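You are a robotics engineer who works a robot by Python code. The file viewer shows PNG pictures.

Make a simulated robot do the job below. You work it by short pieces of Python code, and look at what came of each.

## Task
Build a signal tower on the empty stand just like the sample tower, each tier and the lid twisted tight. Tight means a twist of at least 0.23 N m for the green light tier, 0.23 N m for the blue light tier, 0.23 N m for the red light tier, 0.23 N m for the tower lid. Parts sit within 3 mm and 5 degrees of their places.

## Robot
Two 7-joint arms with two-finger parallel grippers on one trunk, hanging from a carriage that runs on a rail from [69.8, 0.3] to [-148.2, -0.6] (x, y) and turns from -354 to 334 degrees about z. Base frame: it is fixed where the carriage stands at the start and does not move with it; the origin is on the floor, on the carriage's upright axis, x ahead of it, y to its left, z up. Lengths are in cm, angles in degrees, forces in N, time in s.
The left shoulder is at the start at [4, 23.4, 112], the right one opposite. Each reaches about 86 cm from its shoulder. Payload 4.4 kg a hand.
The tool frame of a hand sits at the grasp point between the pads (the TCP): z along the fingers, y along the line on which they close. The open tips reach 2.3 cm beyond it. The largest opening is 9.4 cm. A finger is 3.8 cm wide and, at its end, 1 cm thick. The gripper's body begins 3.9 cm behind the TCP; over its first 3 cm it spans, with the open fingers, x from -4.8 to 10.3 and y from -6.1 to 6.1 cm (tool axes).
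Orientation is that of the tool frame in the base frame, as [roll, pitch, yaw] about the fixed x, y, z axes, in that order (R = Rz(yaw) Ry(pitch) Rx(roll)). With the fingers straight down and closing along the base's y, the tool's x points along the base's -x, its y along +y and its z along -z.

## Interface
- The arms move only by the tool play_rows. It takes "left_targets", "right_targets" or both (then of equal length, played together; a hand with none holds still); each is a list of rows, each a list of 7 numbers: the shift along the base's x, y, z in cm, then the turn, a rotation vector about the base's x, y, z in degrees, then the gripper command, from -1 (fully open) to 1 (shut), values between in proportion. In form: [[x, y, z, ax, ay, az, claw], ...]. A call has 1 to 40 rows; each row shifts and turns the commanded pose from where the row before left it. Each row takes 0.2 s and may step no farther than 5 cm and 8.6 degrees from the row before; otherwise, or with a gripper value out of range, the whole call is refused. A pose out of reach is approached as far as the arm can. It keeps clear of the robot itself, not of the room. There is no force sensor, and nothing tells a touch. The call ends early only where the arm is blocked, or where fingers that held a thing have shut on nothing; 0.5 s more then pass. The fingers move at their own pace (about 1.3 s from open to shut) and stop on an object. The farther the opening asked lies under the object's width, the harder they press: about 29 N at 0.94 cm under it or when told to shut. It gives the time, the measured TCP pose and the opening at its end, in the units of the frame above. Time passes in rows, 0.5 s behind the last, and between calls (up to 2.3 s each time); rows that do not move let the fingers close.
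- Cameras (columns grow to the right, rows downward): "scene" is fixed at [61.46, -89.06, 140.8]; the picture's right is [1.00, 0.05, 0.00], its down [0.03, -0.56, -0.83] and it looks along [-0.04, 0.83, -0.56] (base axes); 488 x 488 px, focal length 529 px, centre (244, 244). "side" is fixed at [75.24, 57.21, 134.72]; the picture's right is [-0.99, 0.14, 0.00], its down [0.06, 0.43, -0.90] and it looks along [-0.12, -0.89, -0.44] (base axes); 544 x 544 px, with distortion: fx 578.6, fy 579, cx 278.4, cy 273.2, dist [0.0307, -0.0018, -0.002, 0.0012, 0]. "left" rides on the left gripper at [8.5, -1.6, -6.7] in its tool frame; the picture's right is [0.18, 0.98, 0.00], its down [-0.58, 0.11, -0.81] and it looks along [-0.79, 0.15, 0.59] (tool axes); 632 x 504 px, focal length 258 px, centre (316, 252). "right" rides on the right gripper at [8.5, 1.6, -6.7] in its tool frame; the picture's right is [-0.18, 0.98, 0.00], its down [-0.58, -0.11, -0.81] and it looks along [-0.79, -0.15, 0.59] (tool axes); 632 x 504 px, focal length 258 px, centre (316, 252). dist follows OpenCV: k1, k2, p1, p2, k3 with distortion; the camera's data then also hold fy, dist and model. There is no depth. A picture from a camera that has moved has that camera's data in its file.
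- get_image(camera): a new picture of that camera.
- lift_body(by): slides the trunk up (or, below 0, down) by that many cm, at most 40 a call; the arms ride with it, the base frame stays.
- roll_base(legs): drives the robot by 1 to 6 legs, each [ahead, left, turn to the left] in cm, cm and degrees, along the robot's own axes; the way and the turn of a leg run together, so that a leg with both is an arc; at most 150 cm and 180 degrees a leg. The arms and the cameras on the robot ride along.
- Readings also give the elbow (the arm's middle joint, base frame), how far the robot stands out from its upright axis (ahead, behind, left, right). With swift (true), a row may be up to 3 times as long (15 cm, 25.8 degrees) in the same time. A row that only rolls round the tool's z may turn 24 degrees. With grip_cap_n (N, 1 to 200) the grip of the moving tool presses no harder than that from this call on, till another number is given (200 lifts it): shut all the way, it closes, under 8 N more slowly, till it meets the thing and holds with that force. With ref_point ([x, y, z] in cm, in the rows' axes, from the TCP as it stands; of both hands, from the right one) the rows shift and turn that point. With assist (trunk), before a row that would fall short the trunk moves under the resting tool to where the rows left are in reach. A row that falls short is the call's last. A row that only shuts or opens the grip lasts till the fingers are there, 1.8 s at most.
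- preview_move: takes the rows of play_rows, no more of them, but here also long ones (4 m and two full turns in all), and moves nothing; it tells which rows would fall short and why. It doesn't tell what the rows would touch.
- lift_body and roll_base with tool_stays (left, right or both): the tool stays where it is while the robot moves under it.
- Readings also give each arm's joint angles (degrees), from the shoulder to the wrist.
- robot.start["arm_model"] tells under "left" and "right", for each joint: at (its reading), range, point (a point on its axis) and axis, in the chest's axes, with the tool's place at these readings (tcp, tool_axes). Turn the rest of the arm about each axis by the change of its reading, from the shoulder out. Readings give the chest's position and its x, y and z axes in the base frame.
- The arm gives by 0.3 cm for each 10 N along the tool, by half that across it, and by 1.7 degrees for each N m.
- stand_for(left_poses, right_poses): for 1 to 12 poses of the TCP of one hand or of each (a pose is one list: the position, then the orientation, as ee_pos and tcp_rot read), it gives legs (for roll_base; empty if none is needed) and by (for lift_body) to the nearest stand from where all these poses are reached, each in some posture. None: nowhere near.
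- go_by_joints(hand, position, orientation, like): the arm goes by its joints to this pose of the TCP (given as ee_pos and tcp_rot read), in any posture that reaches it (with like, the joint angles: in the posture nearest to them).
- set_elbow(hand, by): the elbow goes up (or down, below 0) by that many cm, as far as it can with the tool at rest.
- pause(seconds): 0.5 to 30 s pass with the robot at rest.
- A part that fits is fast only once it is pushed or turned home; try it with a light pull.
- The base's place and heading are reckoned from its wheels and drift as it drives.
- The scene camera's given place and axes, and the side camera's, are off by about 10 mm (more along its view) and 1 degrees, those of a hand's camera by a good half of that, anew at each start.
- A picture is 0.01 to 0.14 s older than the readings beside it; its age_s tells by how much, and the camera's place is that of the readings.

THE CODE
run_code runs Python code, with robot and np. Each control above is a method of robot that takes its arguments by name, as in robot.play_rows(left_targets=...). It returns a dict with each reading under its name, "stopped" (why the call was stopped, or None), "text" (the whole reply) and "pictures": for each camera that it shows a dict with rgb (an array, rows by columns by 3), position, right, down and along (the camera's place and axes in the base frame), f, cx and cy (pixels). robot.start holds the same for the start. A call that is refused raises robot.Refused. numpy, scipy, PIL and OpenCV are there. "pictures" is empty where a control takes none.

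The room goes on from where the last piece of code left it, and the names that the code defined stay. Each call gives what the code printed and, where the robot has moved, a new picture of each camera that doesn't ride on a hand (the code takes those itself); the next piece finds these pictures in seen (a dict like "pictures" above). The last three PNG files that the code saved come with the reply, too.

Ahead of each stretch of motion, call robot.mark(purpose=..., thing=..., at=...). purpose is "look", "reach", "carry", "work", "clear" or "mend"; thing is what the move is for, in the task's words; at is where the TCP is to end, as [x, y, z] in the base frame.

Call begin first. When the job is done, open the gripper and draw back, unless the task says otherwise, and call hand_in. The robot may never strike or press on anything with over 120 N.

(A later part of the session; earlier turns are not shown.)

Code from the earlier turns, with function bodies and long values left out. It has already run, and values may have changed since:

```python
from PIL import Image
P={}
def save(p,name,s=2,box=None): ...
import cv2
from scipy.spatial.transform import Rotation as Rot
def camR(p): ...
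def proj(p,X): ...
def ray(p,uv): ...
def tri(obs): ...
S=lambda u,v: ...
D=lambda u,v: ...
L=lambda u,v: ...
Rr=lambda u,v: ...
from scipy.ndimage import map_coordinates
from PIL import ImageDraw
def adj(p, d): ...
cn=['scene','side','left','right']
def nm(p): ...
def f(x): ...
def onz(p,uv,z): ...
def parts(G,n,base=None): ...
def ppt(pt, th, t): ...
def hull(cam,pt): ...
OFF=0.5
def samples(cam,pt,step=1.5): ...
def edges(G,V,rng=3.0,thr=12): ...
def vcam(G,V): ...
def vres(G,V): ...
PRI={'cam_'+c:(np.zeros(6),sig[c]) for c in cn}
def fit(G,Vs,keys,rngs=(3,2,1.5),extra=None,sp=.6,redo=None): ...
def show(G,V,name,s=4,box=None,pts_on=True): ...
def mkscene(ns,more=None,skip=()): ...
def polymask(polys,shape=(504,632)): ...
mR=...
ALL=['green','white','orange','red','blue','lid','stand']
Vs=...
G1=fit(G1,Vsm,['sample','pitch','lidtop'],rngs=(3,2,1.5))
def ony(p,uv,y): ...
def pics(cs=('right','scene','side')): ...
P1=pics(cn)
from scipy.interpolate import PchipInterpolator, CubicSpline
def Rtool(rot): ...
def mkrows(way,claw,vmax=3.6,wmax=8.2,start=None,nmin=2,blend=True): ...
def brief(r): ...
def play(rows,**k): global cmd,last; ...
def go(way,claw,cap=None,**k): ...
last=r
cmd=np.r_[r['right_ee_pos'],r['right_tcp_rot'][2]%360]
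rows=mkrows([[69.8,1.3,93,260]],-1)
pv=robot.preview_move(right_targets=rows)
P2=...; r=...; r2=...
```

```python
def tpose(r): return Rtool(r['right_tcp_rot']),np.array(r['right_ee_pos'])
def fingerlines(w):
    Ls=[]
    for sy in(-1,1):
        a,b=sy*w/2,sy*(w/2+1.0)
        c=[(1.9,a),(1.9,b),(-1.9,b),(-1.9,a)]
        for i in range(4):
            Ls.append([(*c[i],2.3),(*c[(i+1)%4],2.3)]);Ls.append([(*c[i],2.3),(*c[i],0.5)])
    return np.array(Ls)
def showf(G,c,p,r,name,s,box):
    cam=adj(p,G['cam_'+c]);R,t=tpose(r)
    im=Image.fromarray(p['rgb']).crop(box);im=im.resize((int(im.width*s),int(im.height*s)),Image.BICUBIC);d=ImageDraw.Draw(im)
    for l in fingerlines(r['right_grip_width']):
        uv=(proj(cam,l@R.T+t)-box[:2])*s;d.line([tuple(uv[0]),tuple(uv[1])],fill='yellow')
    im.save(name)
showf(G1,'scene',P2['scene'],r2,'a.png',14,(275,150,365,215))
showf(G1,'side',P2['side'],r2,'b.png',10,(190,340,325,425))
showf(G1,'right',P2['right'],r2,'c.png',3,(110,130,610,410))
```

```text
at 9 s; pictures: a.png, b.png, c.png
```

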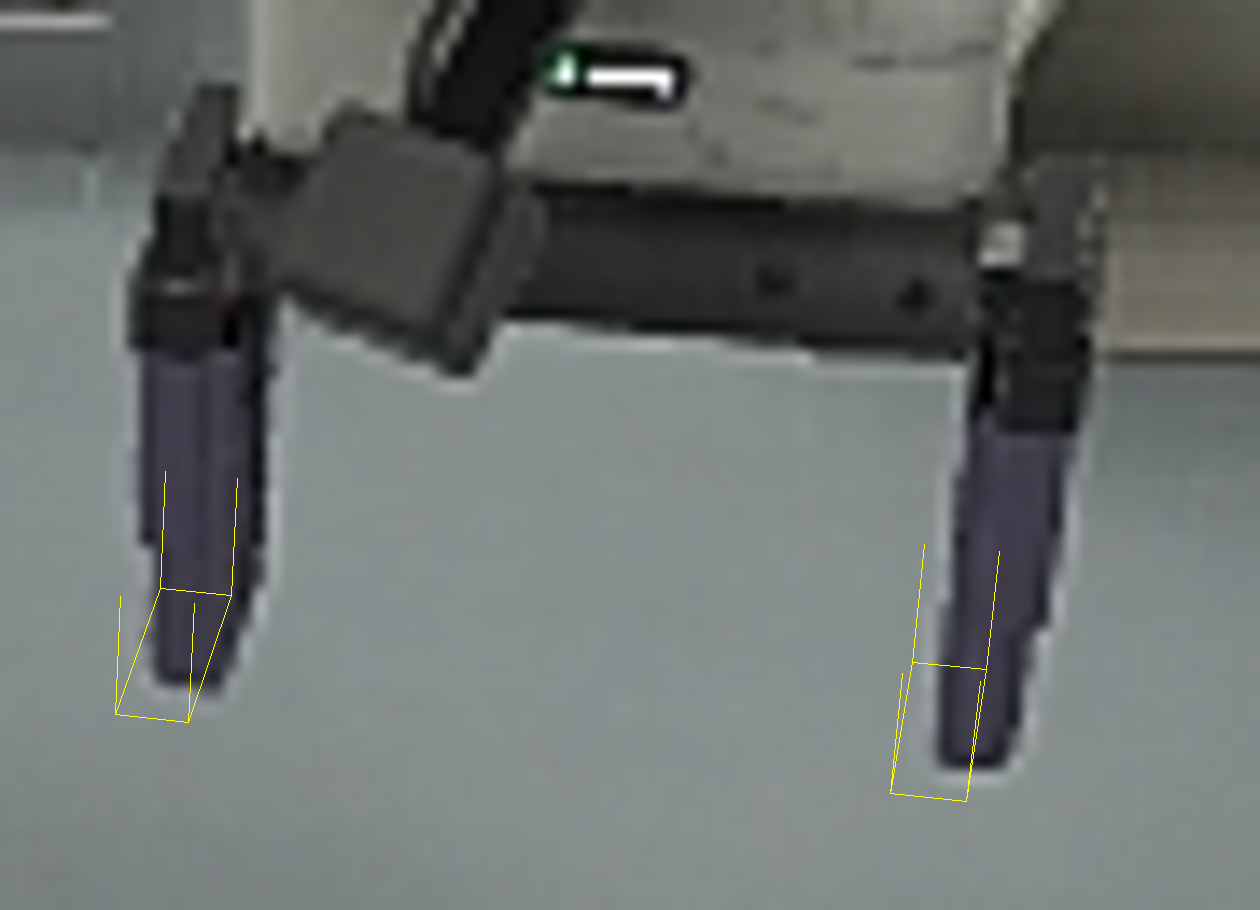

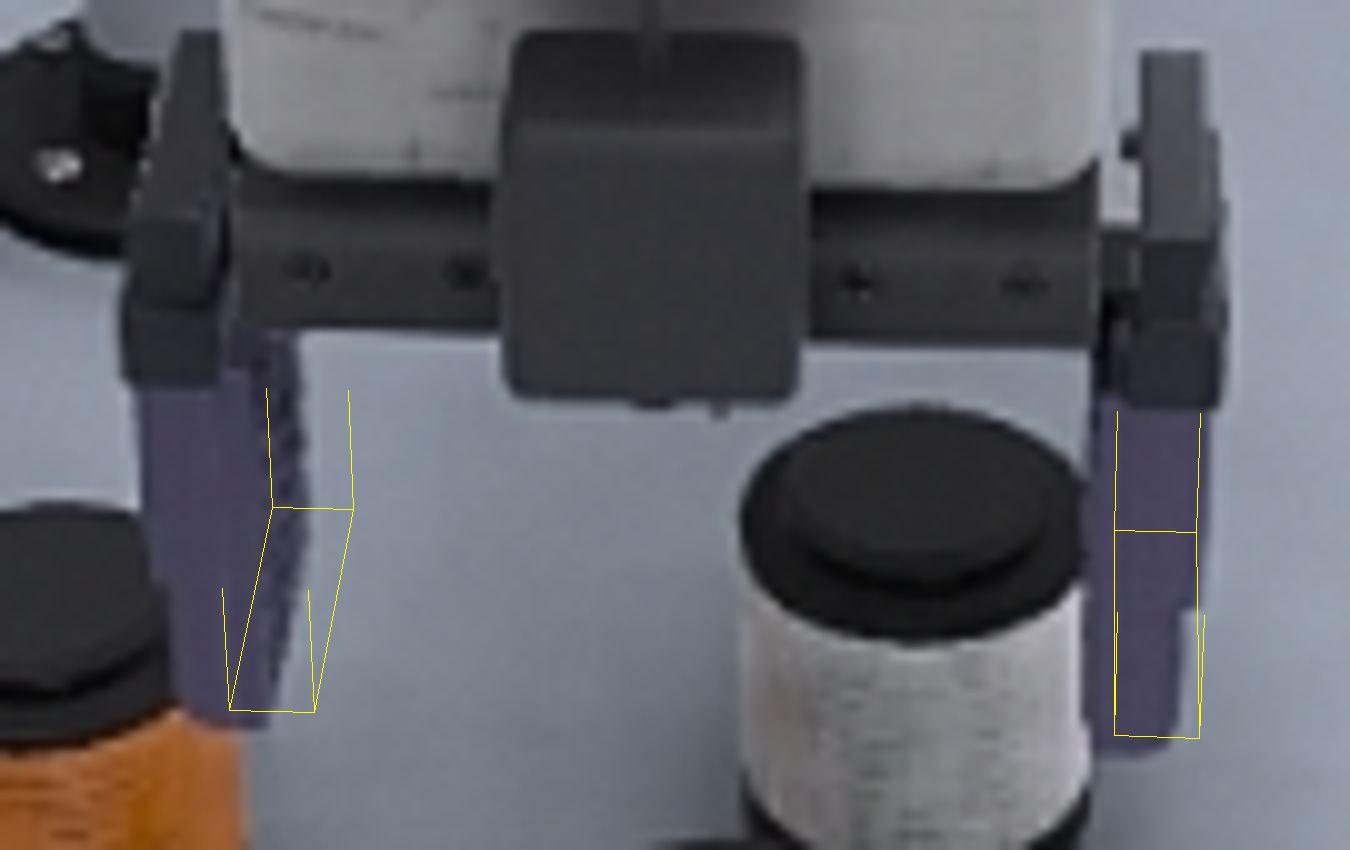

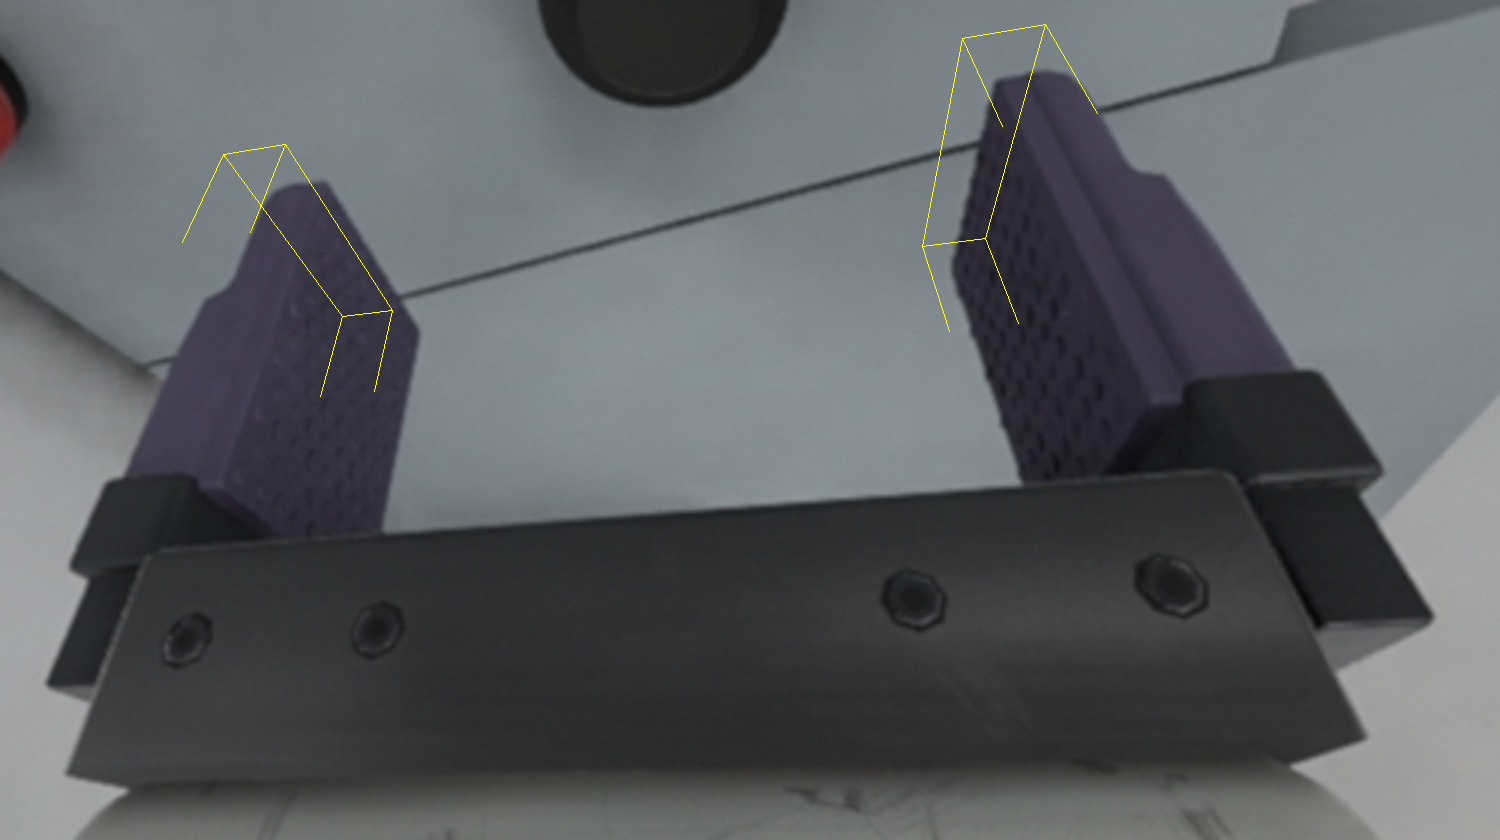

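```python
G2={k:v.copy() for k,v in G1.items()}
G2['odo']=np.zeros(6);PRI['odo']=(np.zeros(6),np.array([.5,.6,.08,.08,.08,.5]))
NS=np.array([.07,.07,.07,.07,.07,.07])
def newnoise(G,k): G[k]=np.zeros(6);PRI[k]=(np.zeros(6),NS)
for k in('n0l','n0r','n1','n2'): newnoise(G2,k)
Vs[2]['shift']=['odo','n0l'];Vs[3]['shift']=['odo','n0r']
V1=dict(cam='right',p=P1['right'],scene=mkscene(['red']),mask=mR,shift=['n1'],pivot=np.array([84.2,-11.8,116.8]))
V2=dict(cam='right',p=P2['right'],scene=mkscene(['red','green','orange']),mask=mR,shift=['n2'],pivot=np.array(r2['right_ee_pos']))
G2['tip']=np.array([1.65,4.72,2.22]);PRI['tip']=(G2['tip'].copy(),np.array([.15,.06,.06]))
G2['scr']=np.array([2.3,4.2,2.3,4.8]);PRI['scr']=(G2['scr'].copy(),np.ones(4))
def tposeG(G,r,k):
    R,t=tpose(r);d=G[k];return Rot.from_rotvec(np.radians(d[3:])).as_matrix()@R,t+d[:3]
def tp(G,kind,sx,sy):
    if kind=='t': a=G['tip'];return np.array([sx*a[0],sy*a[1],a[2]])
    a=G['scr'];return np.array([sx*a[0],sy*(a[1] if kind=='o' else a[2]),a[3]])
PO=[]
for c,box,s,l in[('right',(110,130),3,[('t',1,-1,327,182),('t',-1,-1,419,331),('t',1,1,996,80),('t',-1,1,951,264),('o',1,-1,187,638),('i',1,-1,377,629),('i',1,1,914,599),('o',1,1,1172,585)]),
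  ('side',(190,340),10,[('t',-1,-1,268,728),('t',1,-1,311,512),('t',-1,1,1083,753),('o',-1,-1,308,269),('i',-1,-1,462,272),('i',-1,1,858,281),('o',-1,1,1024,286)]),
  ('scene',(275,150),14,[('t',1,1,221,692),('t',1,-1,938,767),('i',1,-1,772,281),('o',1,-1,914,297)])]:
    for k,sx,sy,u,v in l: PO.append((c,k,sx,sy,np.array([u,v])/s+box))
def extra(G):
    R,t=tposeG(G,r2,'n2');C={'right':vcam(G,V2),'side':adj(P['side'],G['cam_side']),'scene':adj(P['scene'],G['cam_scene'])}
    return np.concatenate([(proj(C[c],R@tp(G,k,sx,sy)+t)[0]-uv)/((1.2 if c=='right' else .6) if k=='t' else .5) for c,k,sx,sy,uv in PO])
# first points only, to bring the close view near
keys=ALL+['R','H','rs','hs','hb','ht','HL','RL','zt','zs','HS','RF','HF']+['cam_'+c for c in cn]+['bias_'+c for c in cn]+['odo','n0l','n0r','n1','n2','tip','scr']
import io,contextlib
with contextlib.redirect_stdout(io.StringIO()): G2=fit(G2,Vs,keys,rngs=(1.5,),extra=extra)
show(G2,V2,'a.png',2)
G3=fit(G2,Vs+[V1,V2],keys,rngs=(10,5,2.5,1.5),extra=extra,redo=[V1,V2])
print(extra(G3));show(G3,V2,'b.png',3,(0,0,420,240))
```

```text
green [69.28  0.97] +- [0.06 0.06]
white [65.64 -7.65] +- [0.07 0.06]
orange [77.59 -7.07] +- [0.06 0.06]
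red [90.34 -1.75] +- [0.08 0.07]
blue [ 65.95 -31.96] +- [0.09 0.11]
lid [ 57.26 -37.86] +- [0.12 0.13]
stand [ 75.71 -25.51] +- [0.08 0.09]
R [2.47] +- [0.01]
H [4.89] +- [0.02]
rs [1.75] +- [0.04]
hs [0.57] +- [0.03]
hb [0.79] +- [0.01]
ht [0.21] +- [0.01]
HL [2.1] +- [0.03]
RL [2.46] +- [0.01]
zt [80.] +- [0.11]
zs [91.08] +- [0.09]
HS [4.31] +- [0.04]
RF [3.47] +- [0.02]
HF [0.56] +- [0.03]
cam_scene [-0.68  1.25  2.28  0.44 -0.41 -0.04] +- [0.23 0.13 0.29 0.06 0.12 0.09]
cam_side [ 0.34 -0.59  0.88 -0.29 -0.15 -0.  ] +- [0.16 0.11 0.23 0.05 0.13 0.07]
cam_left [-0.16 -0.46 -0.47 -0.15  0.04  0.51] +- [0.19 0.17 0.16 0.12 0.17 0.13]
cam_right [-0.64 -0.07 -0.1   0.02 -0.07 -0.38] +- [0.02 0.06 0.06 0.07 0.12 0.08]
bias_scene [-0.08] +- [0.04]
bias_side [-0.02] +- [0.04]
bias_left [-0.29] +- [0.04]
bias_right [-0.28] +- [0.05]
odo [ 0.17  0.26 -0.02  0.03 -0.04  0.07] +- [0.15 0.15 0.07 0.07 0.07 0.11]
n0l [-0.01 -0.01 -0.01  0.01 -0.01  0.  ] +- [0.07 0.07 0.07 0.07 0.07 0.07]
n0r [ 0.02  0.01 -0.01  0.01 -0.02 -0.  ] +- [0.07 0.07 0.06 0.06 0.06 0.07]
n1 [-0.   -0.05  0.01 -0.01 -0.02 -0.01] +- [0.06 0.06 0.06 0.06 0.07 0.07]
n2 [ 0.01  0.05  0.01 -0.06  0.01  0.02] +- [0.06 0.06 0.06 0.06 0.05 0.07]
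tip [1.83 4.74 2.24] +- [0.03 0.03 0.06]
scr [ 2.56  3.93  2.16 -4.77] +- [0.05 0.03 0.02 0.07]
rms [('scene', 756, 0.18), ('side', 934, 0.16), ('left', 523, 0.17), ('right', 479, 0.2), ('right', 108, 0.2), ('right', 565, 0.18)]
[-0.55 -0.53  0.08 -0.11 -0.27  0.03 -0.18  1.47 -0.33  0.56  0.26 -0.42  0.31 -0.07 -0.29 -0.14  0.17 -0.71 -0.31  2.15  0.38 -0.96 -0.46 -0.46
  1.   -0.22  0.5   0.04 -0.24 -0.1  -0.05  0.14 -0.83 -0.22  0.11  0.77 -0.04  0.29]
at 9 s; pictures: a.png, b.png
```

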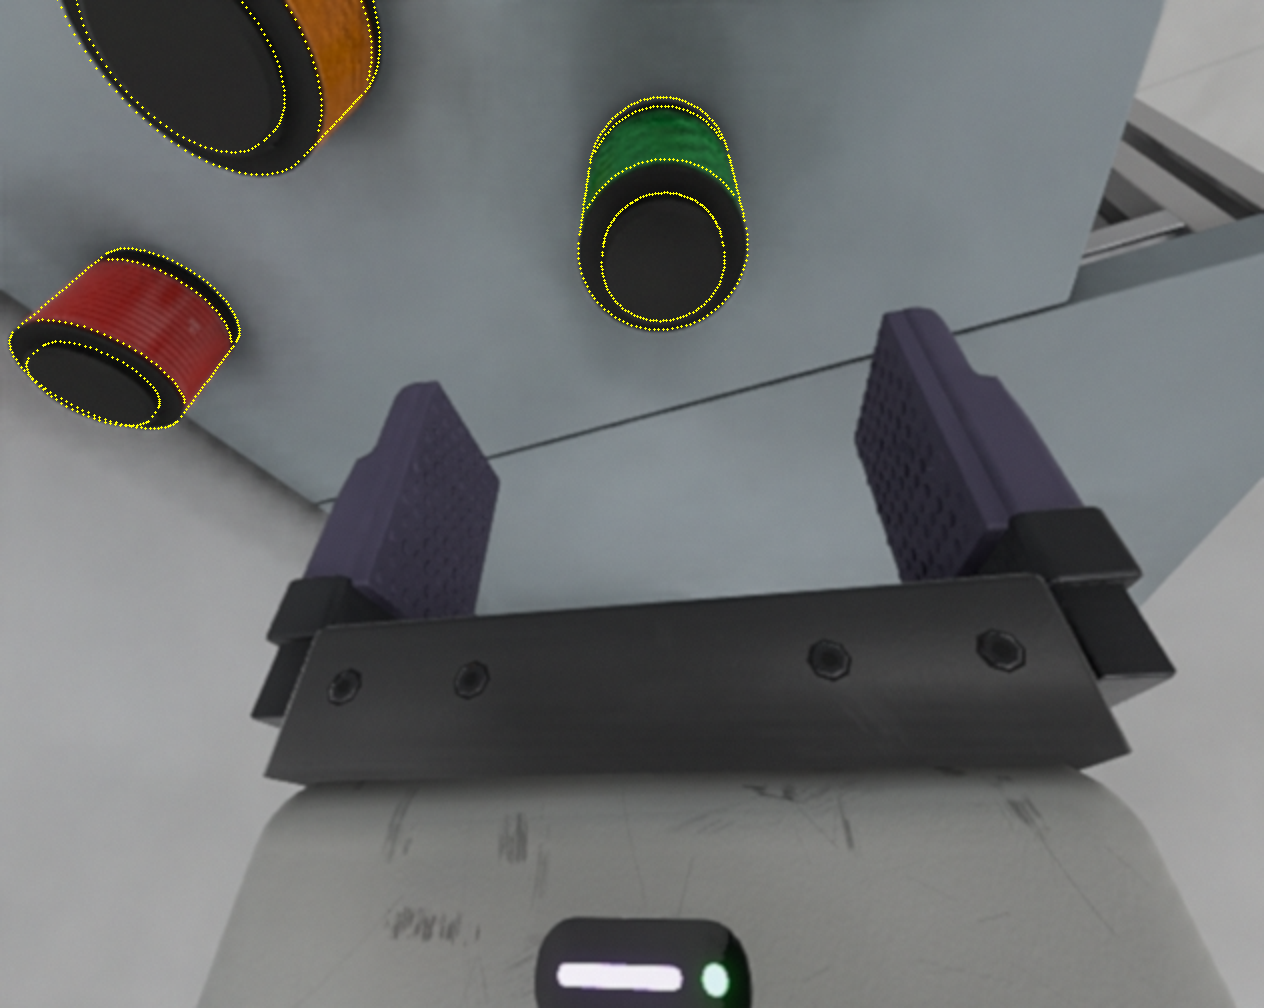

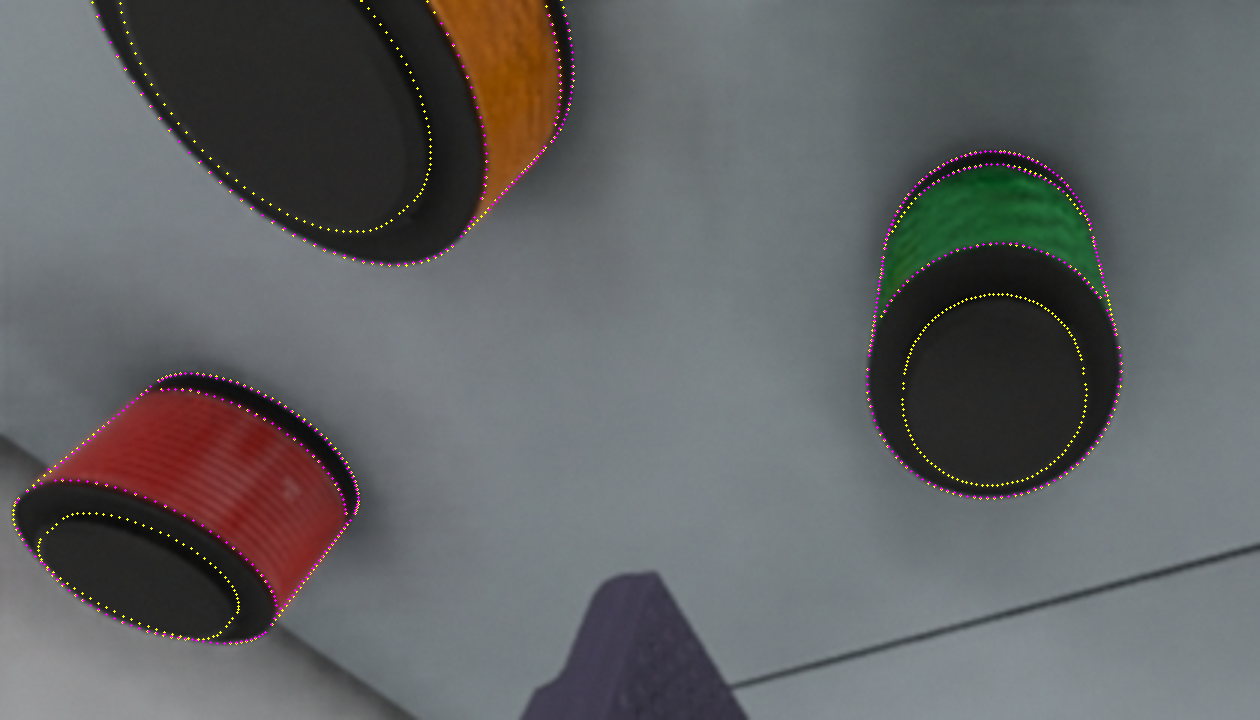

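```python
cmd=np.array([69.70,1.49,92.87,260.])
robot.mark(purpose='reach',thing='green light tier',at=[69.28,0.97,83.3])
rows=mkrows([[69.32,1.02,88,260],[69.28,0.97,83.3,260]],-1,vmax=2.8)+[[0,0,0,0,0,0,1]]
r3=play(rows,grip_cap_n=20);P3=pics()
save(P3['right'],'a.png',2)
```

```text
t 12.5 stop None | pos [69.46, 0.85, 83.39] rot [-179.8, -0.3, -100.0] w 4.9 | cmd [ 69.28   0.97  83.3  260.  ] -100.0
  joints [61.6, 45.9, -104.6, 104.1, 59.1, -63.2, 18.5] elbow [70.7, -27.55, 115.89] chest [22.11, -0.0, 129.91]
at 13 s; pictures: scene, side, a.png
```

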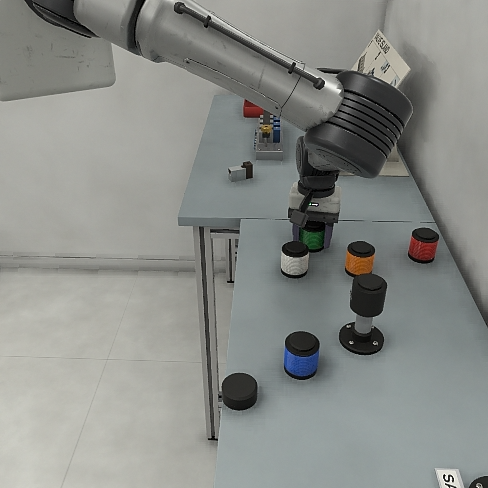

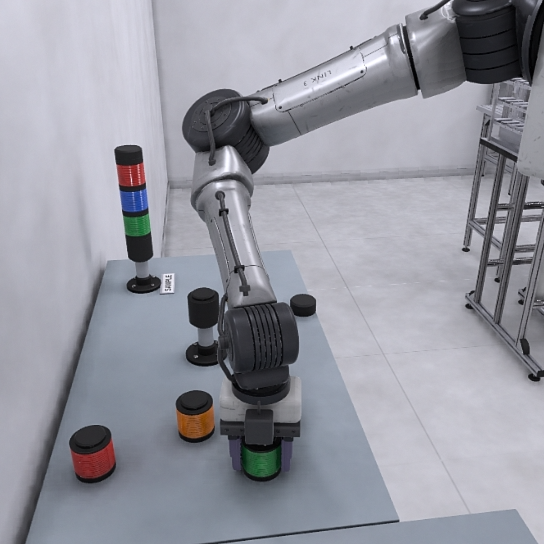

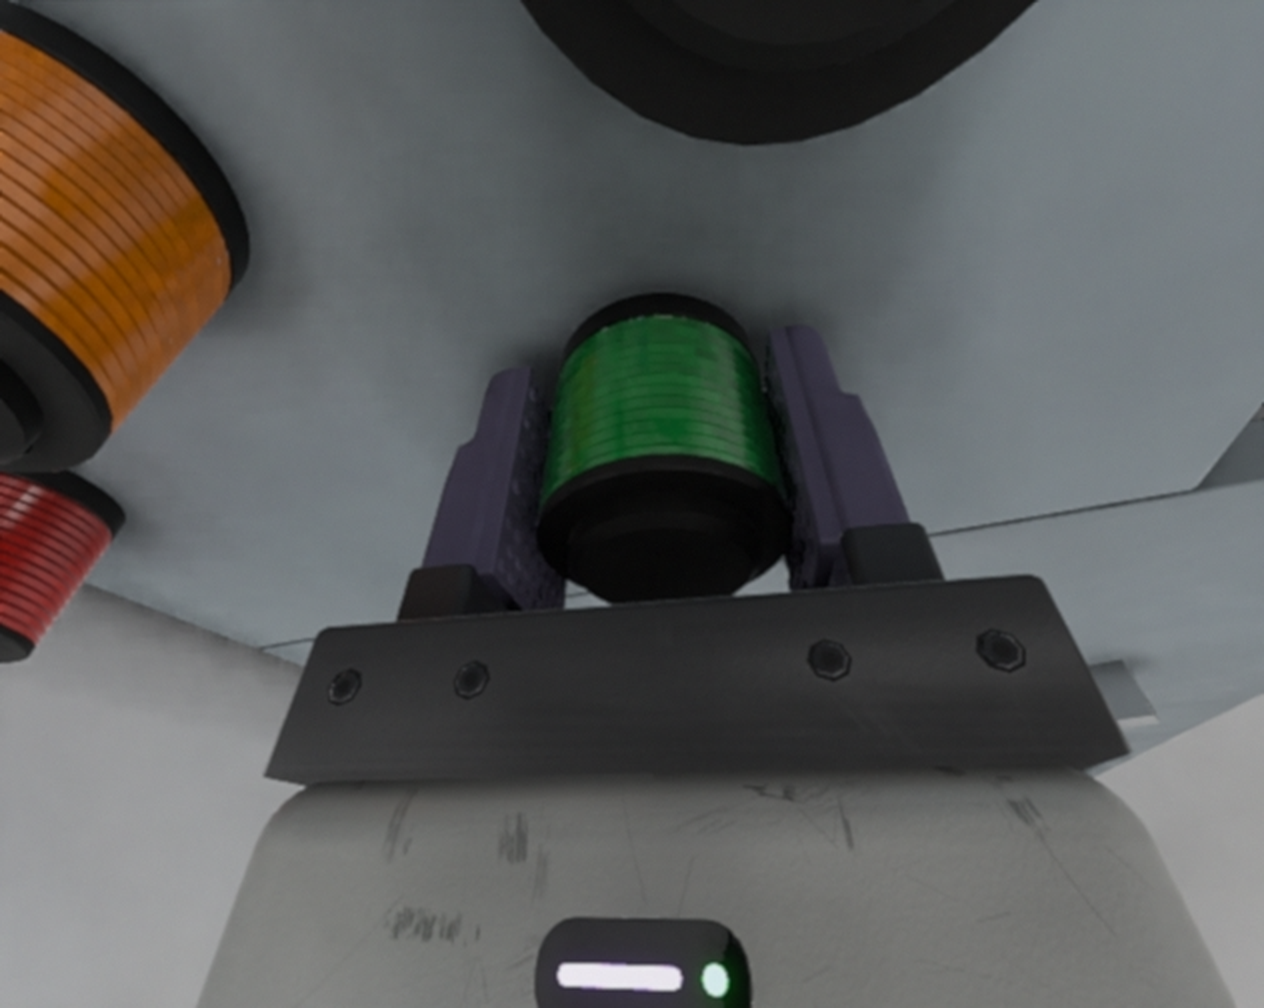

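```python
robot.mark(purpose='carry',thing='green light tier',at=[75.71,-25.51,94.4])
rows=mkrows([[69.5,0.3,91,280],[73.5,-16,99,340],[75.71,-25.51,96.6,390]],1)
print(robot.preview_move(right_targets=rows+[[0,0,-2,0,0,0,1]]+[[0,0,0,0,0,-20,1]]*16)['text'],len(rows))
print((np.cumsum(np.array(rows)[:,[0,1,2,5]],0)+cmd))
pv=robot.preview_move(right_targets=rows)
if 'every row is in reach' in pv['text']:
    r4=play(rows);P4=pics();save(P4['right'],'a.png',2)
```

```text
every row is in reach 18
[[ 69.29   0.95  84.65 262.98]
 [ 69.34   0.8   87.33 269.03]
 [ 69.45   0.45  90.24 277.01]
 [ 69.63  -0.16  92.06 284.99]
 [ 70.    -1.59  93.68 292.98]
 [ 70.52  -3.69  95.16 300.96]
 [ 71.14  -6.22  96.46 308.94]
 [ 71.81  -8.97  97.54 316.93]
 [ 72.47 -11.69  98.35 324.91]
 [ 73.07 -14.18  98.85 332.89]
 [ 73.55 -16.19  99.   340.87]
 [ 73.96 -17.93  98.97 348.86]
 [ 74.35 -19.58  98.86 356.84]
 [ 74.71 -21.15  98.62 364.82]
 [ 75.06 -22.64  98.22 372.81]
 [ 75.38 -24.03  97.61 380.79]
 [ 75.6  -25.03  96.98 386.93]
 [ 75.71 -25.51  96.6  390.  ]]
t 16.5 stop None | pos [75.85, -25.68, 96.64] rot [-180.0, -0.2, 29.8] w 4.91 | cmd [ 75.71 -25.51  96.6  390.  ] 30.0
  joints [80.4, 89.1, -110.3, 115.6, 75.8, -63.2, -149.9] elbow [58.65, -49.13, 128.13] chest [22.07, 0.1, 129.92]
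at 17 s; pictures: scene, side, a.png
```

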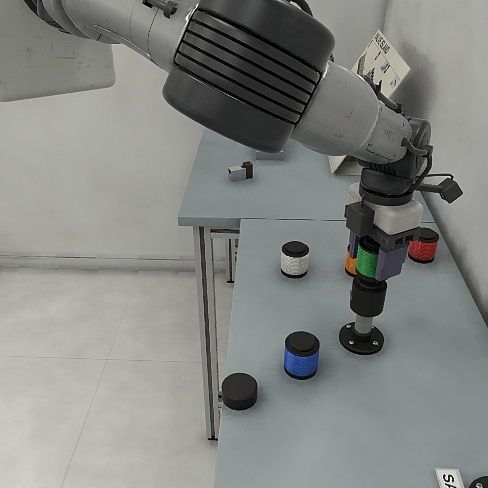

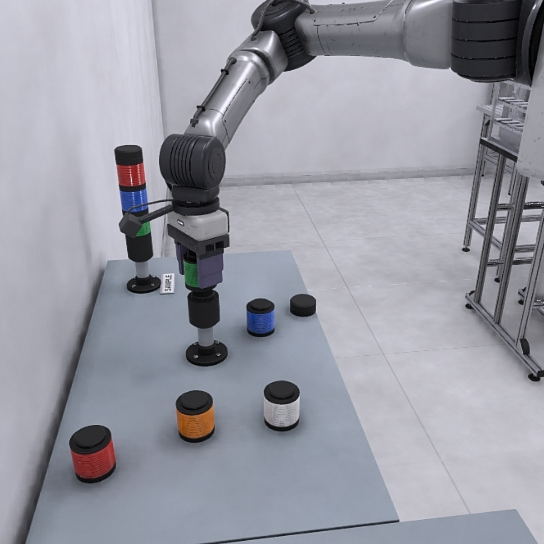

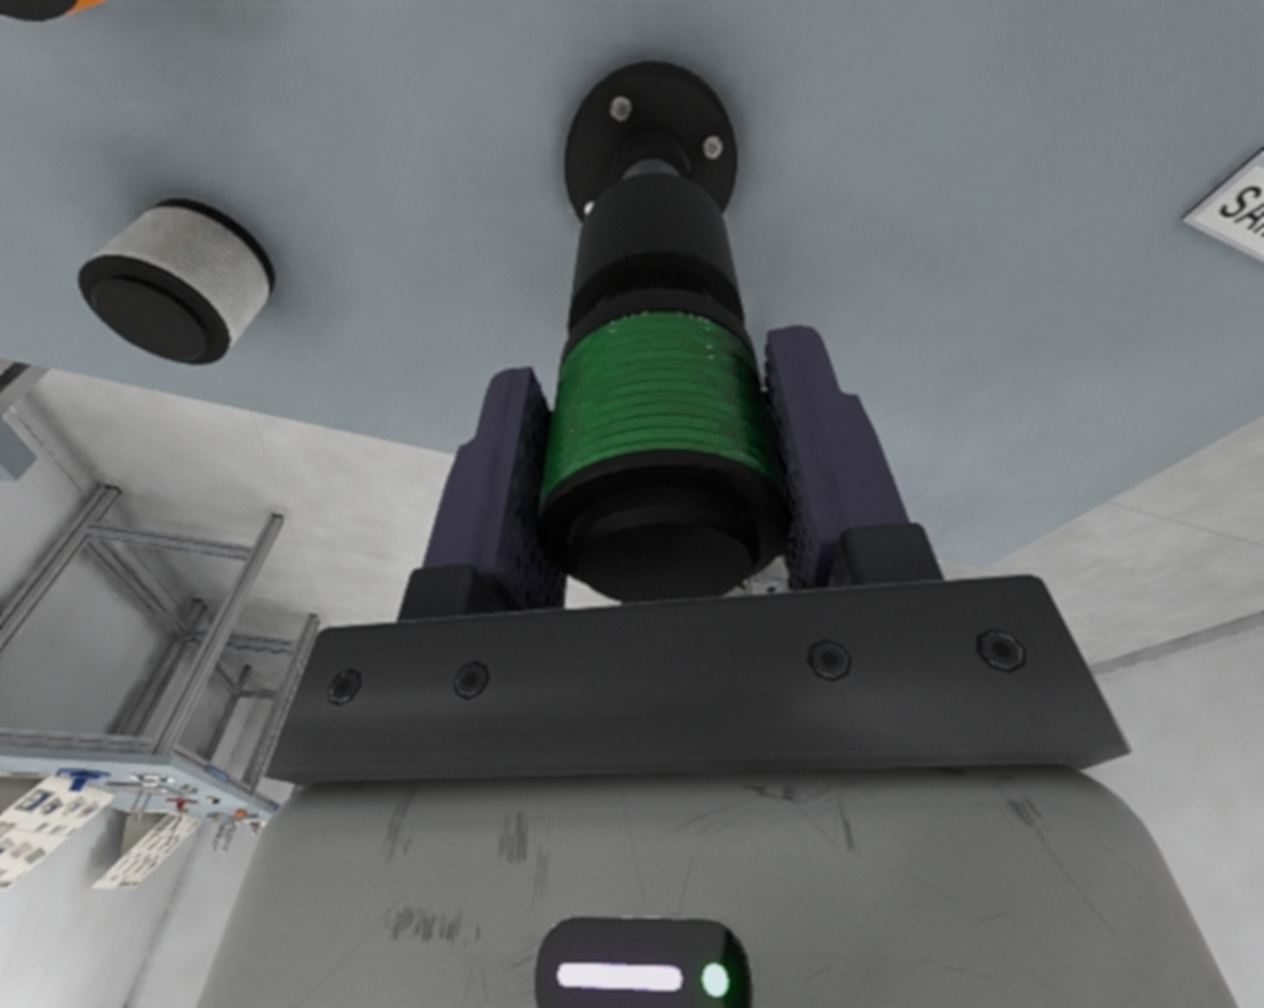

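```python
import inspect
FL=np.diag([1.,-1,-1])
def heldparts(n,r,nk,hk):
    def m(G):
        R,t=tposeG(G,r,nk);h=G[hk];o=parts(G,n,base=h[:3])
        for pt in o:
            pt['T']=(R@FL@Rot.from_rotvec(np.radians([h[3],h[4],0])).as_matrix(),t);pt['o']='held';pt['held']=True
        for pt in o[1:]: pt['skip']=True
        return o
    return m
def edges(G,V,rng=3.0,thr=10):
    cam=vcam(G,V);img=V['p']['rgb'].astype(float);Hh,W=img.shape[:2]
    pts=V['scene'](G);hs=[hull(cam,pt) for pt in pts];E=[]
    for i,pt in enumerate(pts):
        if pt.get('skip') or hs[i] is None: continue
        s=samples(cam,pt);uv=proj(cam,ppt(pt,s[:,0],s[:,1]))
        uv2=proj(cam,ppt(pt,s[:,0]+1e-3*(s[:,2]==0),s[:,1]+1e-3*(s[:,2]==1)))
        tg=uv2-uv;tg/=np.linalg.norm(tg,axis=1)[:,None];nn=np.c_[-tg[:,1],tg[:,0]]
        cen=hs[i][:,0].mean(0);nn*=np.sign(((uv-cen)*nn).sum(1))[:,None]
        keep=[];e=[];held=pt.get('held') and pt['rings']
        for k in range(len(s)):
            u,v=uv[k];ring=s[k,1]>=2
            if not(5<u<W-5 and 5<v<Hh-5): continue
            if held and V['cam']=='right':
                if not(ring or (s[k,2]==1 and .3<s[k,1]<.88)): continue
            else:
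                if V.get('mask') is not None and V['mask'][int(v),int(u)]: continue
                if held and s[k,1]==1: continue
                bad=False
                for j,h in enumerate(hs):
                    if j==i or h is None: continue
                    same=pts[j].get('o')==pt.get('o')
                    if (same or held) and ring: continue
                    dd=cv2.pointPolygonTest(h,(float(u),float(v)),True)
                    if dd>(-0.0 if same and not pts[j].get('skip') else -3): bad=True;break
                if bad: continue
            rr=min(rng,2) if ring and V['cam'] in('scene','side') else rng
            ts=np.arange(-rr-.75,rr+.76,.25);q=uv[k]+ts[:,None]*nn[k]-OFF
            pr=np.stack([map_coordinates(img[:,:,c],[q[:,1],q[:,0]],order=1) for c in range(3)],1)
            df=pr[4:]-pr[:-4];gr=np.linalg.norm(df,axis=1);tt=ts[2:-2]
            if s[k,1] in(0,1): gr=gr*(df.sum(1)>0)
            m=np.argmax(gr)
            if gr[m]<thr or m==0 or m==len(gr)-1: continue
            lo=m
            while lo>0 and gr[lo-1]>.6*gr[m]: lo-=1
            hi=m
            while hi<len(gr)-1 and gr[hi+1]>.6*gr[m]: hi+=1
            w=gr[lo:hi+1]-.6*gr[m];t0=(w*tt[lo:hi+1]).sum()/w.sum()
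            keep.append(k);e.append(uv[k]+t0*nn[k])
        if keep: E.append((i,s[keep],nn[keep],np.array(e)))
    V['E']=E
mRc=polymask([np.array([(492,372),(530,365),(555,420),(765,400),(766,330),(812,322),(862,396),(945,575),(1040,575),(1240,1008),(160,1008),(320,628),(398,615),(455,445)])/2])
G4={k:v.copy() for k,v in G3.items()}
for k in('n3','n4'): newnoise(G4,k)
NS[:3]=.1
def newheld(G,k,z=-3.35): G[k]=np.array([0,0,z,0,0.]);PRI[k]=(G[k].copy(),np.array([.3,.1,.3,.4,.4]))
newheld(G4,'h3');newheld(G4,'h4')
V3=dict(cam='right',p=P3['right'],scene=mkscene(['red','orange'],heldparts('green',r3,'n3','h3')),mask=mRc,shift=['n3'],pivot=np.array(r3['right_ee_pos']))
V4=dict(cam='right',p=P4['right'],scene=mkscene(['white','stand','orange'],heldparts('green',r4,'n4','h4')),mask=mRc,shift=['n4'],pivot=np.array(r4['right_ee_pos']))
def heldw(G,r,nk,hk):
    pt=heldparts('green',r,nk,hk)(G)[0];return pt['T'][0]@G[hk][:3]+pt['T'][1]
def extra2(G): return np.r_[extra(G),(heldw(G,r3,'n3','h3')[2]-G['zt'][0])/.02]
with contextlib.redirect_stdout(io.StringIO()): G4=fit(G4,[V3,V4],['n3','n4','h3','h4'],rngs=(6,3,2))
keys4=keys+['n3','n4','h3','h4'];VV=Vs+[V1,V2,V3,V4]
G4=fit(G4,VV,keys4,rngs=(2.5,1.5),extra=extra2,redo=[V2,V3,V4])
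print('held at grasp',heldw(G4,r3,'n3','h3'),'held now',heldw(G4,r4,'n4','h4'),'tcp',tposeG(G4,r4,'n4')[1])
show(G4,V4,'a.png',4,(200,20,480,320))
V4s=dict(cam='scene',p=P4['scene'],scene=V4['scene']);V4d=dict(cam='side',p=P4['side'],scene=V4['scene'])
show(G4,V4s,'b.png',12,(335,225,415,325));show(G4,V4d,'c.png',12,(170,240,240,335))
```

```text
green [69.23  0.98] +- [0.06 0.06]
white [65.58 -7.68] +- [0.06 0.06]
orange [77.56 -7.1 ] +- [0.05 0.05]
red [90.34 -1.76] +- [0.07 0.07]
blue [ 65.9  -32.05] +- [0.08 0.08]
lid [ 57.19 -37.96] +- [0.09 0.1 ]
stand [ 75.68 -25.58] +- [0.06 0.07]
R [2.49] +- [0.01]
H [4.91] +- [0.02]
rs [1.75] +- [0.04]
hs [0.58] +- [0.03]
hb [0.84] +- [0.01]
ht [0.22] +- [0.01]
HL [2.12] +- [0.03]
RL [2.47] +- [0.01]
zt [79.93] +- [0.09]
zs [91.05] +- [0.08]
HS [4.33] +- [0.04]
RF [3.49] +- [0.01]
HF [0.58] +- [0.03]
cam_scene [-0.73  1.32  2.04  0.45 -0.43 -0.04] +- [0.19 0.13 0.25 0.06 0.11 0.08]
cam_side [ 0.41 -0.6   0.74 -0.29 -0.16  0.  ] +- [0.16 0.1  0.21 0.04 0.11 0.07]
cam_left [-0.04 -0.41 -0.48 -0.17  0.04  0.5 ] +- [0.2  0.18 0.18 0.12 0.16 0.12]
cam_right [-0.64 -0.06 -0.14 -0.01 -0.05 -0.37] +- [0.02 0.05 0.05 0.05 0.11 0.08]
bias_scene [-0.13] +- [0.04]
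bias_side [-0.08] +- [0.04]
bias_left [-0.34] +- [0.04]
bias_right [-0.34] +- [0.05]
odo [ 0.05  0.14 -0.02  0.03 -0.03  0.08] +- [0.15 0.15 0.07 0.07 0.07 0.09]
n0l [-0.03 -0.01 -0.01  0.01 -0.01  0.  ] +- [0.1  0.1  0.1  0.07 0.07 0.07]
n0r [ 0.03  0.01 -0.01  0.01 -0.01  0.  ] +- [0.1  0.1  0.08 0.06 0.06 0.07]
n1 [-0.02 -0.1   0.01 -0.01 -0.01 -0.  ] +- [0.07 0.07 0.08 0.07 0.07 0.07]
n2 [-0.04  0.05 -0.03 -0.07  0.02  0.02] +- [0.06 0.06 0.05 0.05 0.04 0.05]
tip [1.83 4.75 2.23] +- [0.03 0.02 0.06]
scr [ 2.58  3.94  2.16 -4.8 ] +- [0.05 0.03 0.02 0.07]
n3 [0.08 0.06 0.06 0.02 0.02 0.02] +- [0.06 0.06 0.06 0.06 0.05 0.05]
n4 [ 0.   -0.    0.01 -0.01  0.07 -0.02] +- [0.07 0.07 0.05 0.05 0.06 0.05]
h3 [-0.   -0.28 -3.49  0.06  0.38] +- [0.03 0.01 0.07 0.14 0.14]
h4 [ 0.12  0.14 -3.45  0.19  0.88] +- [0.03 0.01 0.07 0.14 0.2 ]
rms [('scene', 756, 0.19), ('side', 934, 0.17), ('left', 523, 0.17), ('right', 479, 0.2), ('right', 108, 0.2), ('right', 564, 0.2), ('right', 325, 0.33), ('right', 457, 0.22)]
held at grasp [69.28  0.96 79.95] held now [ 75.84 -25.51  93.19] tcp [ 75.85 -25.68  96.65]
at 17 s; pictures: a.png, b.png, c.png
```

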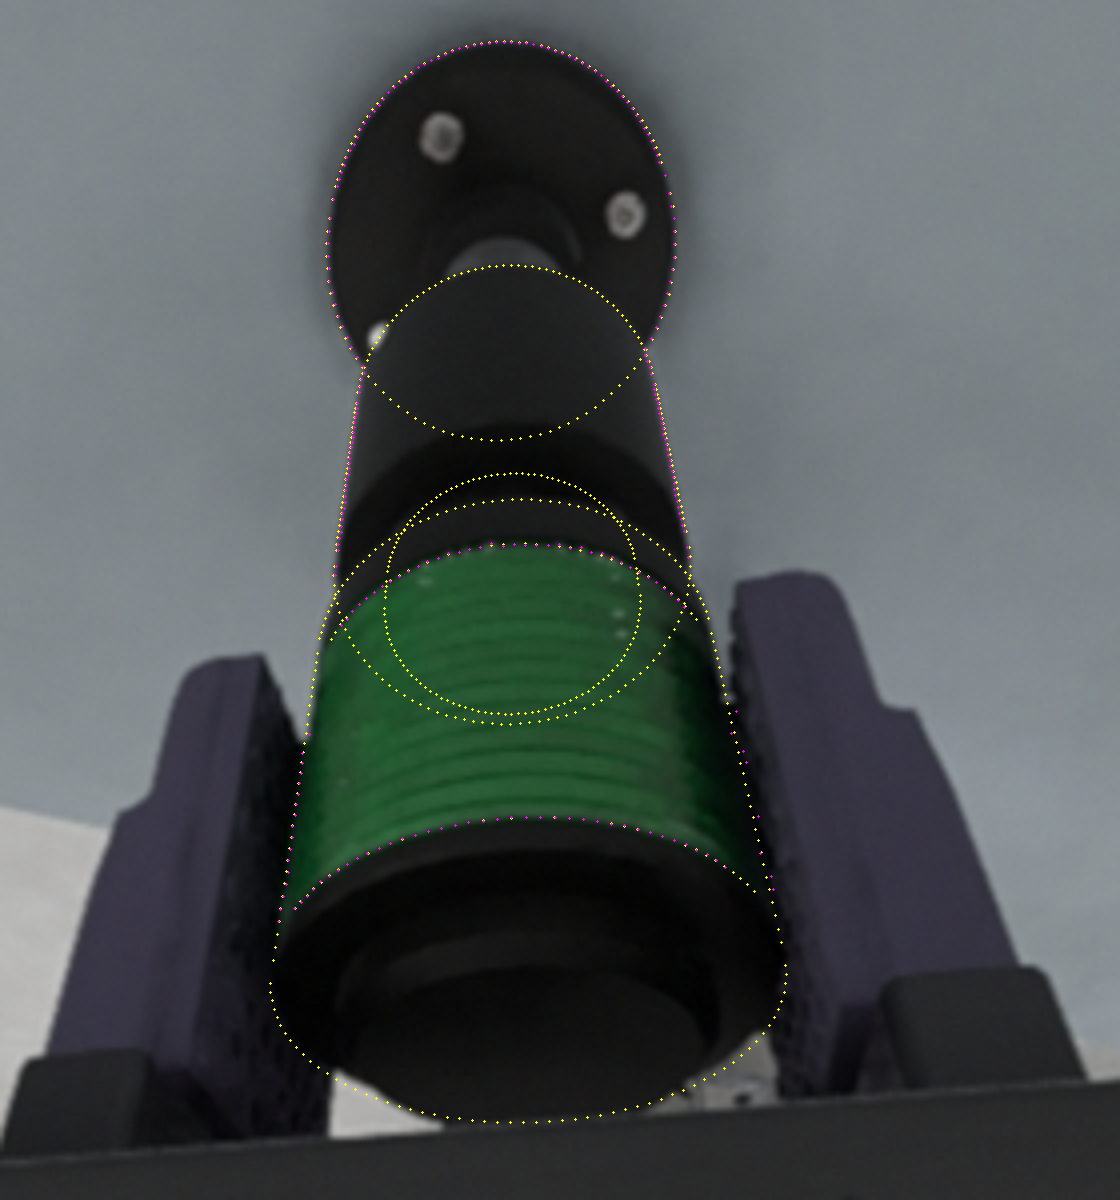

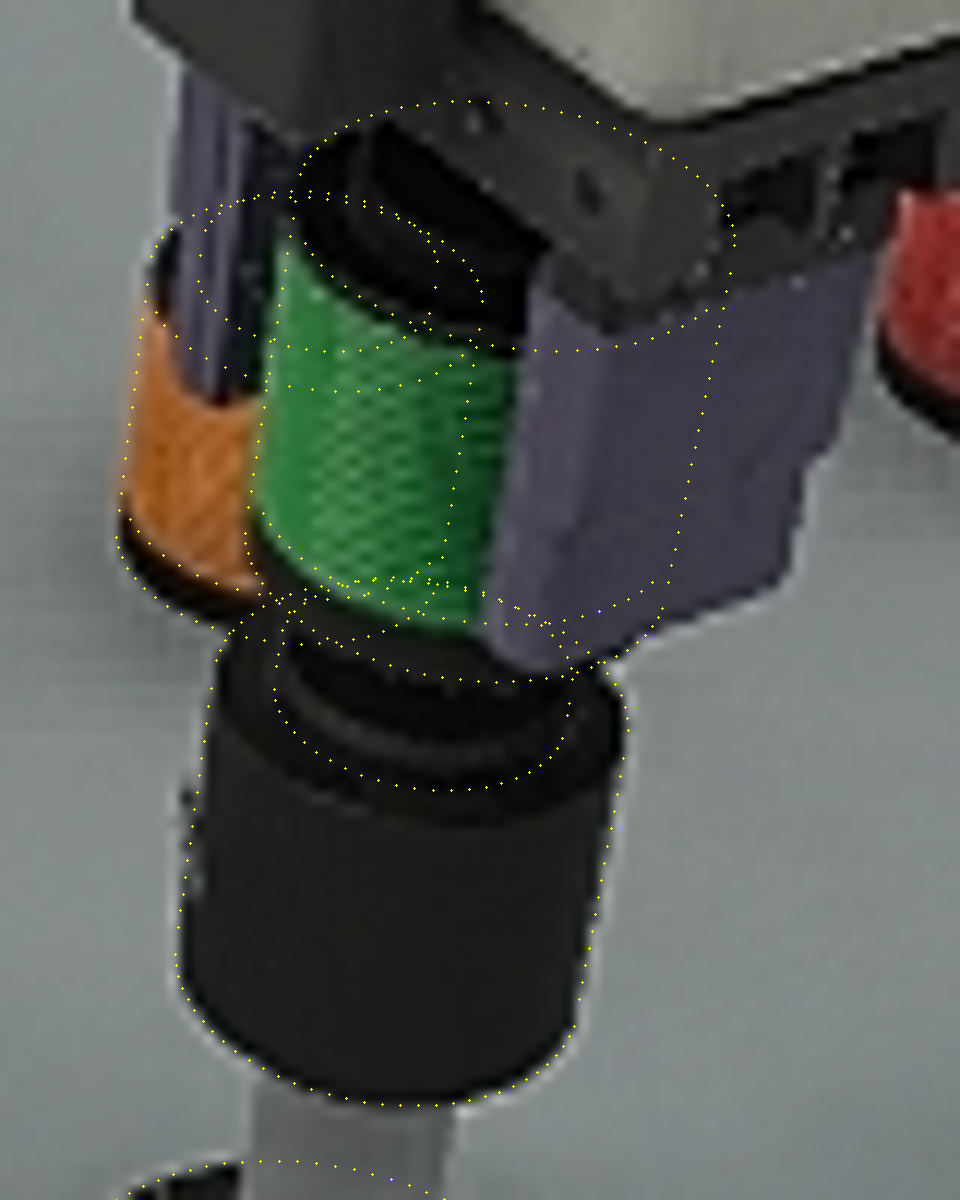

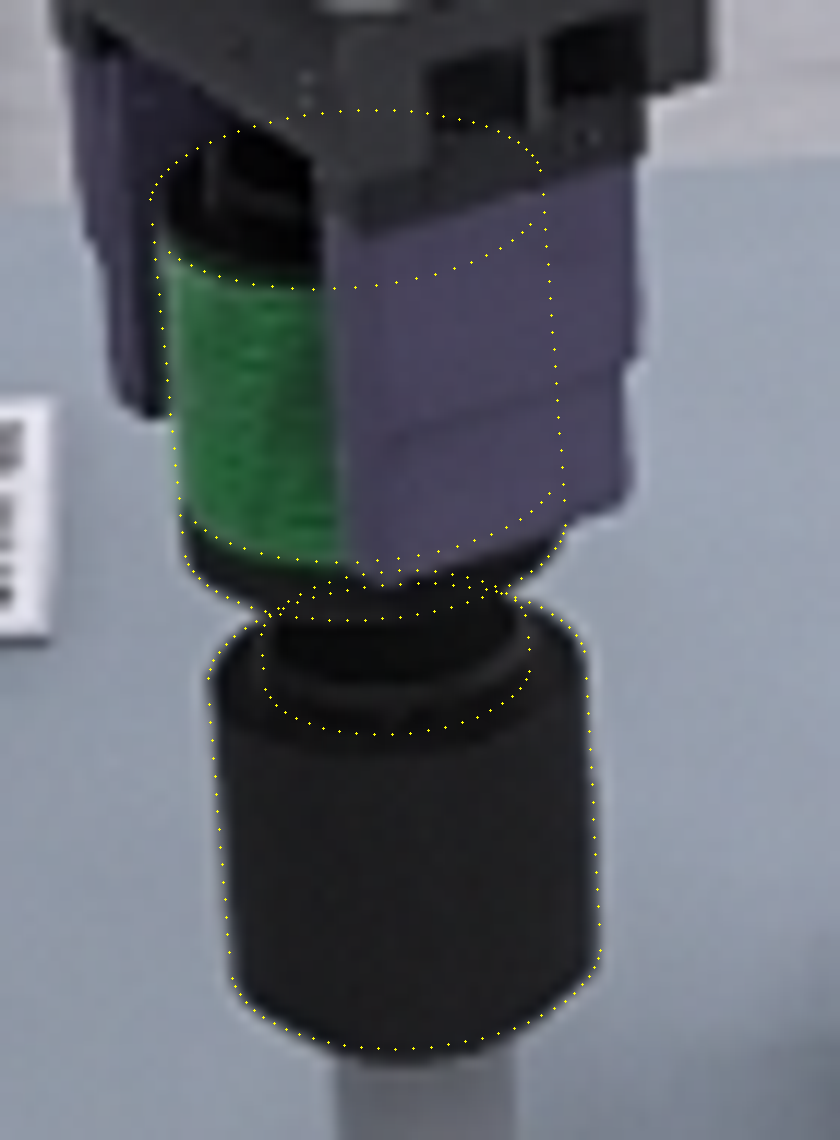

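```python
_edges=edges
def edges(G,V,rng=3.0,thr=10):
    _edges(G,V,rng,thr);pts=V['scene'](G);E=[]
    for i,s,nn,e in V['E']:
        if pts[i].get('held') and pts[i]['rings'] and V['cam']=='right':
            k=s[:,1]>=2;s,nn,e=s[k],nn[k],e[k]
        if len(s):E.append((i,s,nn,e))
    V['E']=E
def newheld(G,k,z=-3.45): G[k]=np.array([0,0,z,0,0.]);PRI[k]=(G[k].copy(),np.array([.2,.02,.15,.1,.4]))
newheld(G4,'h3');newheld(G4,'h4')
with contextlib.redirect_stdout(io.StringIO()): G4=fit(G4,[V3,V4],['n3','n4','h3','h4'],rngs=(5,3,2))
G4=fit(G4,VV,keys4,rngs=(2.5,1.5),extra=extra2,redo=[V2,V3,V4])
print('held at grasp',heldw(G4,r3,'n3','h3'),'held now',heldw(G4,r4,'n4','h4'),'tcp',tposeG(G4,r4,'n4')[1])
show(G4,V3,'a.png',3,(0,0,480,340))
AM=robot.start['arm_model']['right']
def fk(r):
    q=r['right_joint angles'];R=np.eye(3);t=np.zeros(3)
    for a,p,ax,qi in zip(AM['at'],AM['point'],AM['axis'],q):
        ax=np.array(ax)/np.linalg.norm(ax);Ri=Rot.from_rotvec(np.radians(qi-a)*ax).as_matrix();ti=np.array(p)-Ri@np.array(p)
        t=R@ti+t;R=R@Ri
    Rc=Rot.from_euler('z',29.97,degrees=True).as_matrix()
    return Rc@(R@np.array(AM['tcp'])+t)+[22.08,.04,129.92],Rot.from_matrix(Rc@R@np.array(AM['tool_axes']).T).as_euler('xyz',degrees=True)
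for r in(r2,r3,r4): print(fk(r),r['right_ee_pos'],r['right_tcp_rot'])
```

```text
green [69.21  0.97] +- [0.06 0.06]
white [65.56 -7.68] +- [0.06 0.06]
orange [77.55 -7.09] +- [0.05 0.05]
red [90.33 -1.73] +- [0.07 0.07]
blue [ 65.92 -32.07] +- [0.08 0.08]
lid [ 57.21 -38.  ] +- [0.09 0.1 ]
stand [ 75.69 -25.59] +- [0.06 0.07]
R [2.49] +- [0.01]
H [4.92] +- [0.02]
rs [1.75] +- [0.04]
hs [0.58] +- [0.03]
hb [0.84] +- [0.01]
ht [0.22] +- [0.01]
HL [2.13] +- [0.03]
RL [2.48] +- [0.01]
zt [79.93] +- [0.09]
zs [91.06] +- [0.08]
HS [4.34] +- [0.04]
RF [3.49] +- [0.01]
HF [0.58] +- [0.03]
cam_scene [-0.65  1.32  1.96  0.45 -0.49 -0.07] +- [0.19 0.12 0.25 0.06 0.11 0.08]
cam_side [ 0.48 -0.64  0.69 -0.31 -0.21 -0.05] +- [0.16 0.1  0.21 0.04 0.11 0.07]
cam_left [-0.01 -0.42 -0.55 -0.17  0.11  0.46] +- [0.2  0.18 0.18 0.12 0.16 0.12]
cam_right [-0.64 -0.06 -0.16 -0.02  0.02 -0.4 ] +- [0.02 0.05 0.05 0.05 0.1  0.08]
bias_scene [-0.13] +- [0.04]
bias_side [-0.08] +- [0.04]
bias_left [-0.34] +- [0.04]
bias_right [-0.35] +- [0.05]
odo [ 0.07  0.07 -0.02  0.02 -0.03  0.08] +- [0.15 0.15 0.07 0.07 0.07 0.09]
n0l [-0.03 -0.01 -0.01  0.01 -0.01  0.  ] +- [0.1  0.1  0.1  0.07 0.07 0.07]
n0r [ 0.03  0.01 -0.02  0.01 -0.01 -0.  ] +- [0.1  0.1  0.08 0.06 0.06 0.07]
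n1 [-0.   -0.1   0.01 -0.01 -0.02 -0.01] +- [0.07 0.07 0.08 0.07 0.07 0.07]
n2 [-0.05  0.05 -0.03 -0.08 -0.    0.02] +- [0.06 0.06 0.05 0.05 0.04 0.05]
tip [1.83 4.76 2.23] +- [0.03 0.02 0.05]
scr [ 2.53  3.98  2.19 -4.79] +- [0.05 0.03 0.02 0.06]
n3 [0.07 0.05 0.06 0.02 0.03 0.01] +- [0.06 0.06 0.06 0.06 0.05 0.05]
n4 [ 0.    0.01  0.    0.01  0.07 -0.02] +- [0.07 0.07 0.05 0.05 0.06 0.05]
h3 [-0.07 -0.02 -3.53  0.02  0.28] +- [0.03 0.01 0.06 0.1  0.22]
h4 [ 0.11  0.1  -3.46 -0.03  0.81] +- [0.05 0.01 0.08 0.09 0.3 ]
rms [('scene', 756, 0.19), ('side', 934, 0.16), ('left', 523, 0.17), ('right', 479, 0.19), ('right', 108, 0.19), ('right', 564, 0.2), ('right', 260, 0.47), ('right', 432, 0.23)]
held at grasp [69.54  0.98 79.92] held now [ 75.87 -25.54  93.18] tcp [ 75.85 -25.67  96.64]
(array([69.77,  1.43, 92.87]), array([-179.72,   -0.14,  -99.97])) [69.68, 1.45, 92.85] [-179.7, -0.3, -100.0]
(array([69.4 ,  0.76, 83.36]), array([-179.81,   -0.2 , -100.05])) [69.46, 0.85, 83.39] [-179.8, -0.3, -100.0]
(array([ 75.9 , -25.65,  96.79]), array([-180.  ,   -0.19,   29.8 ])) [75.85, -25.68, 96.64] [-180.0, -0.2, 29.8]
at 17 s; pictures: a.png
```

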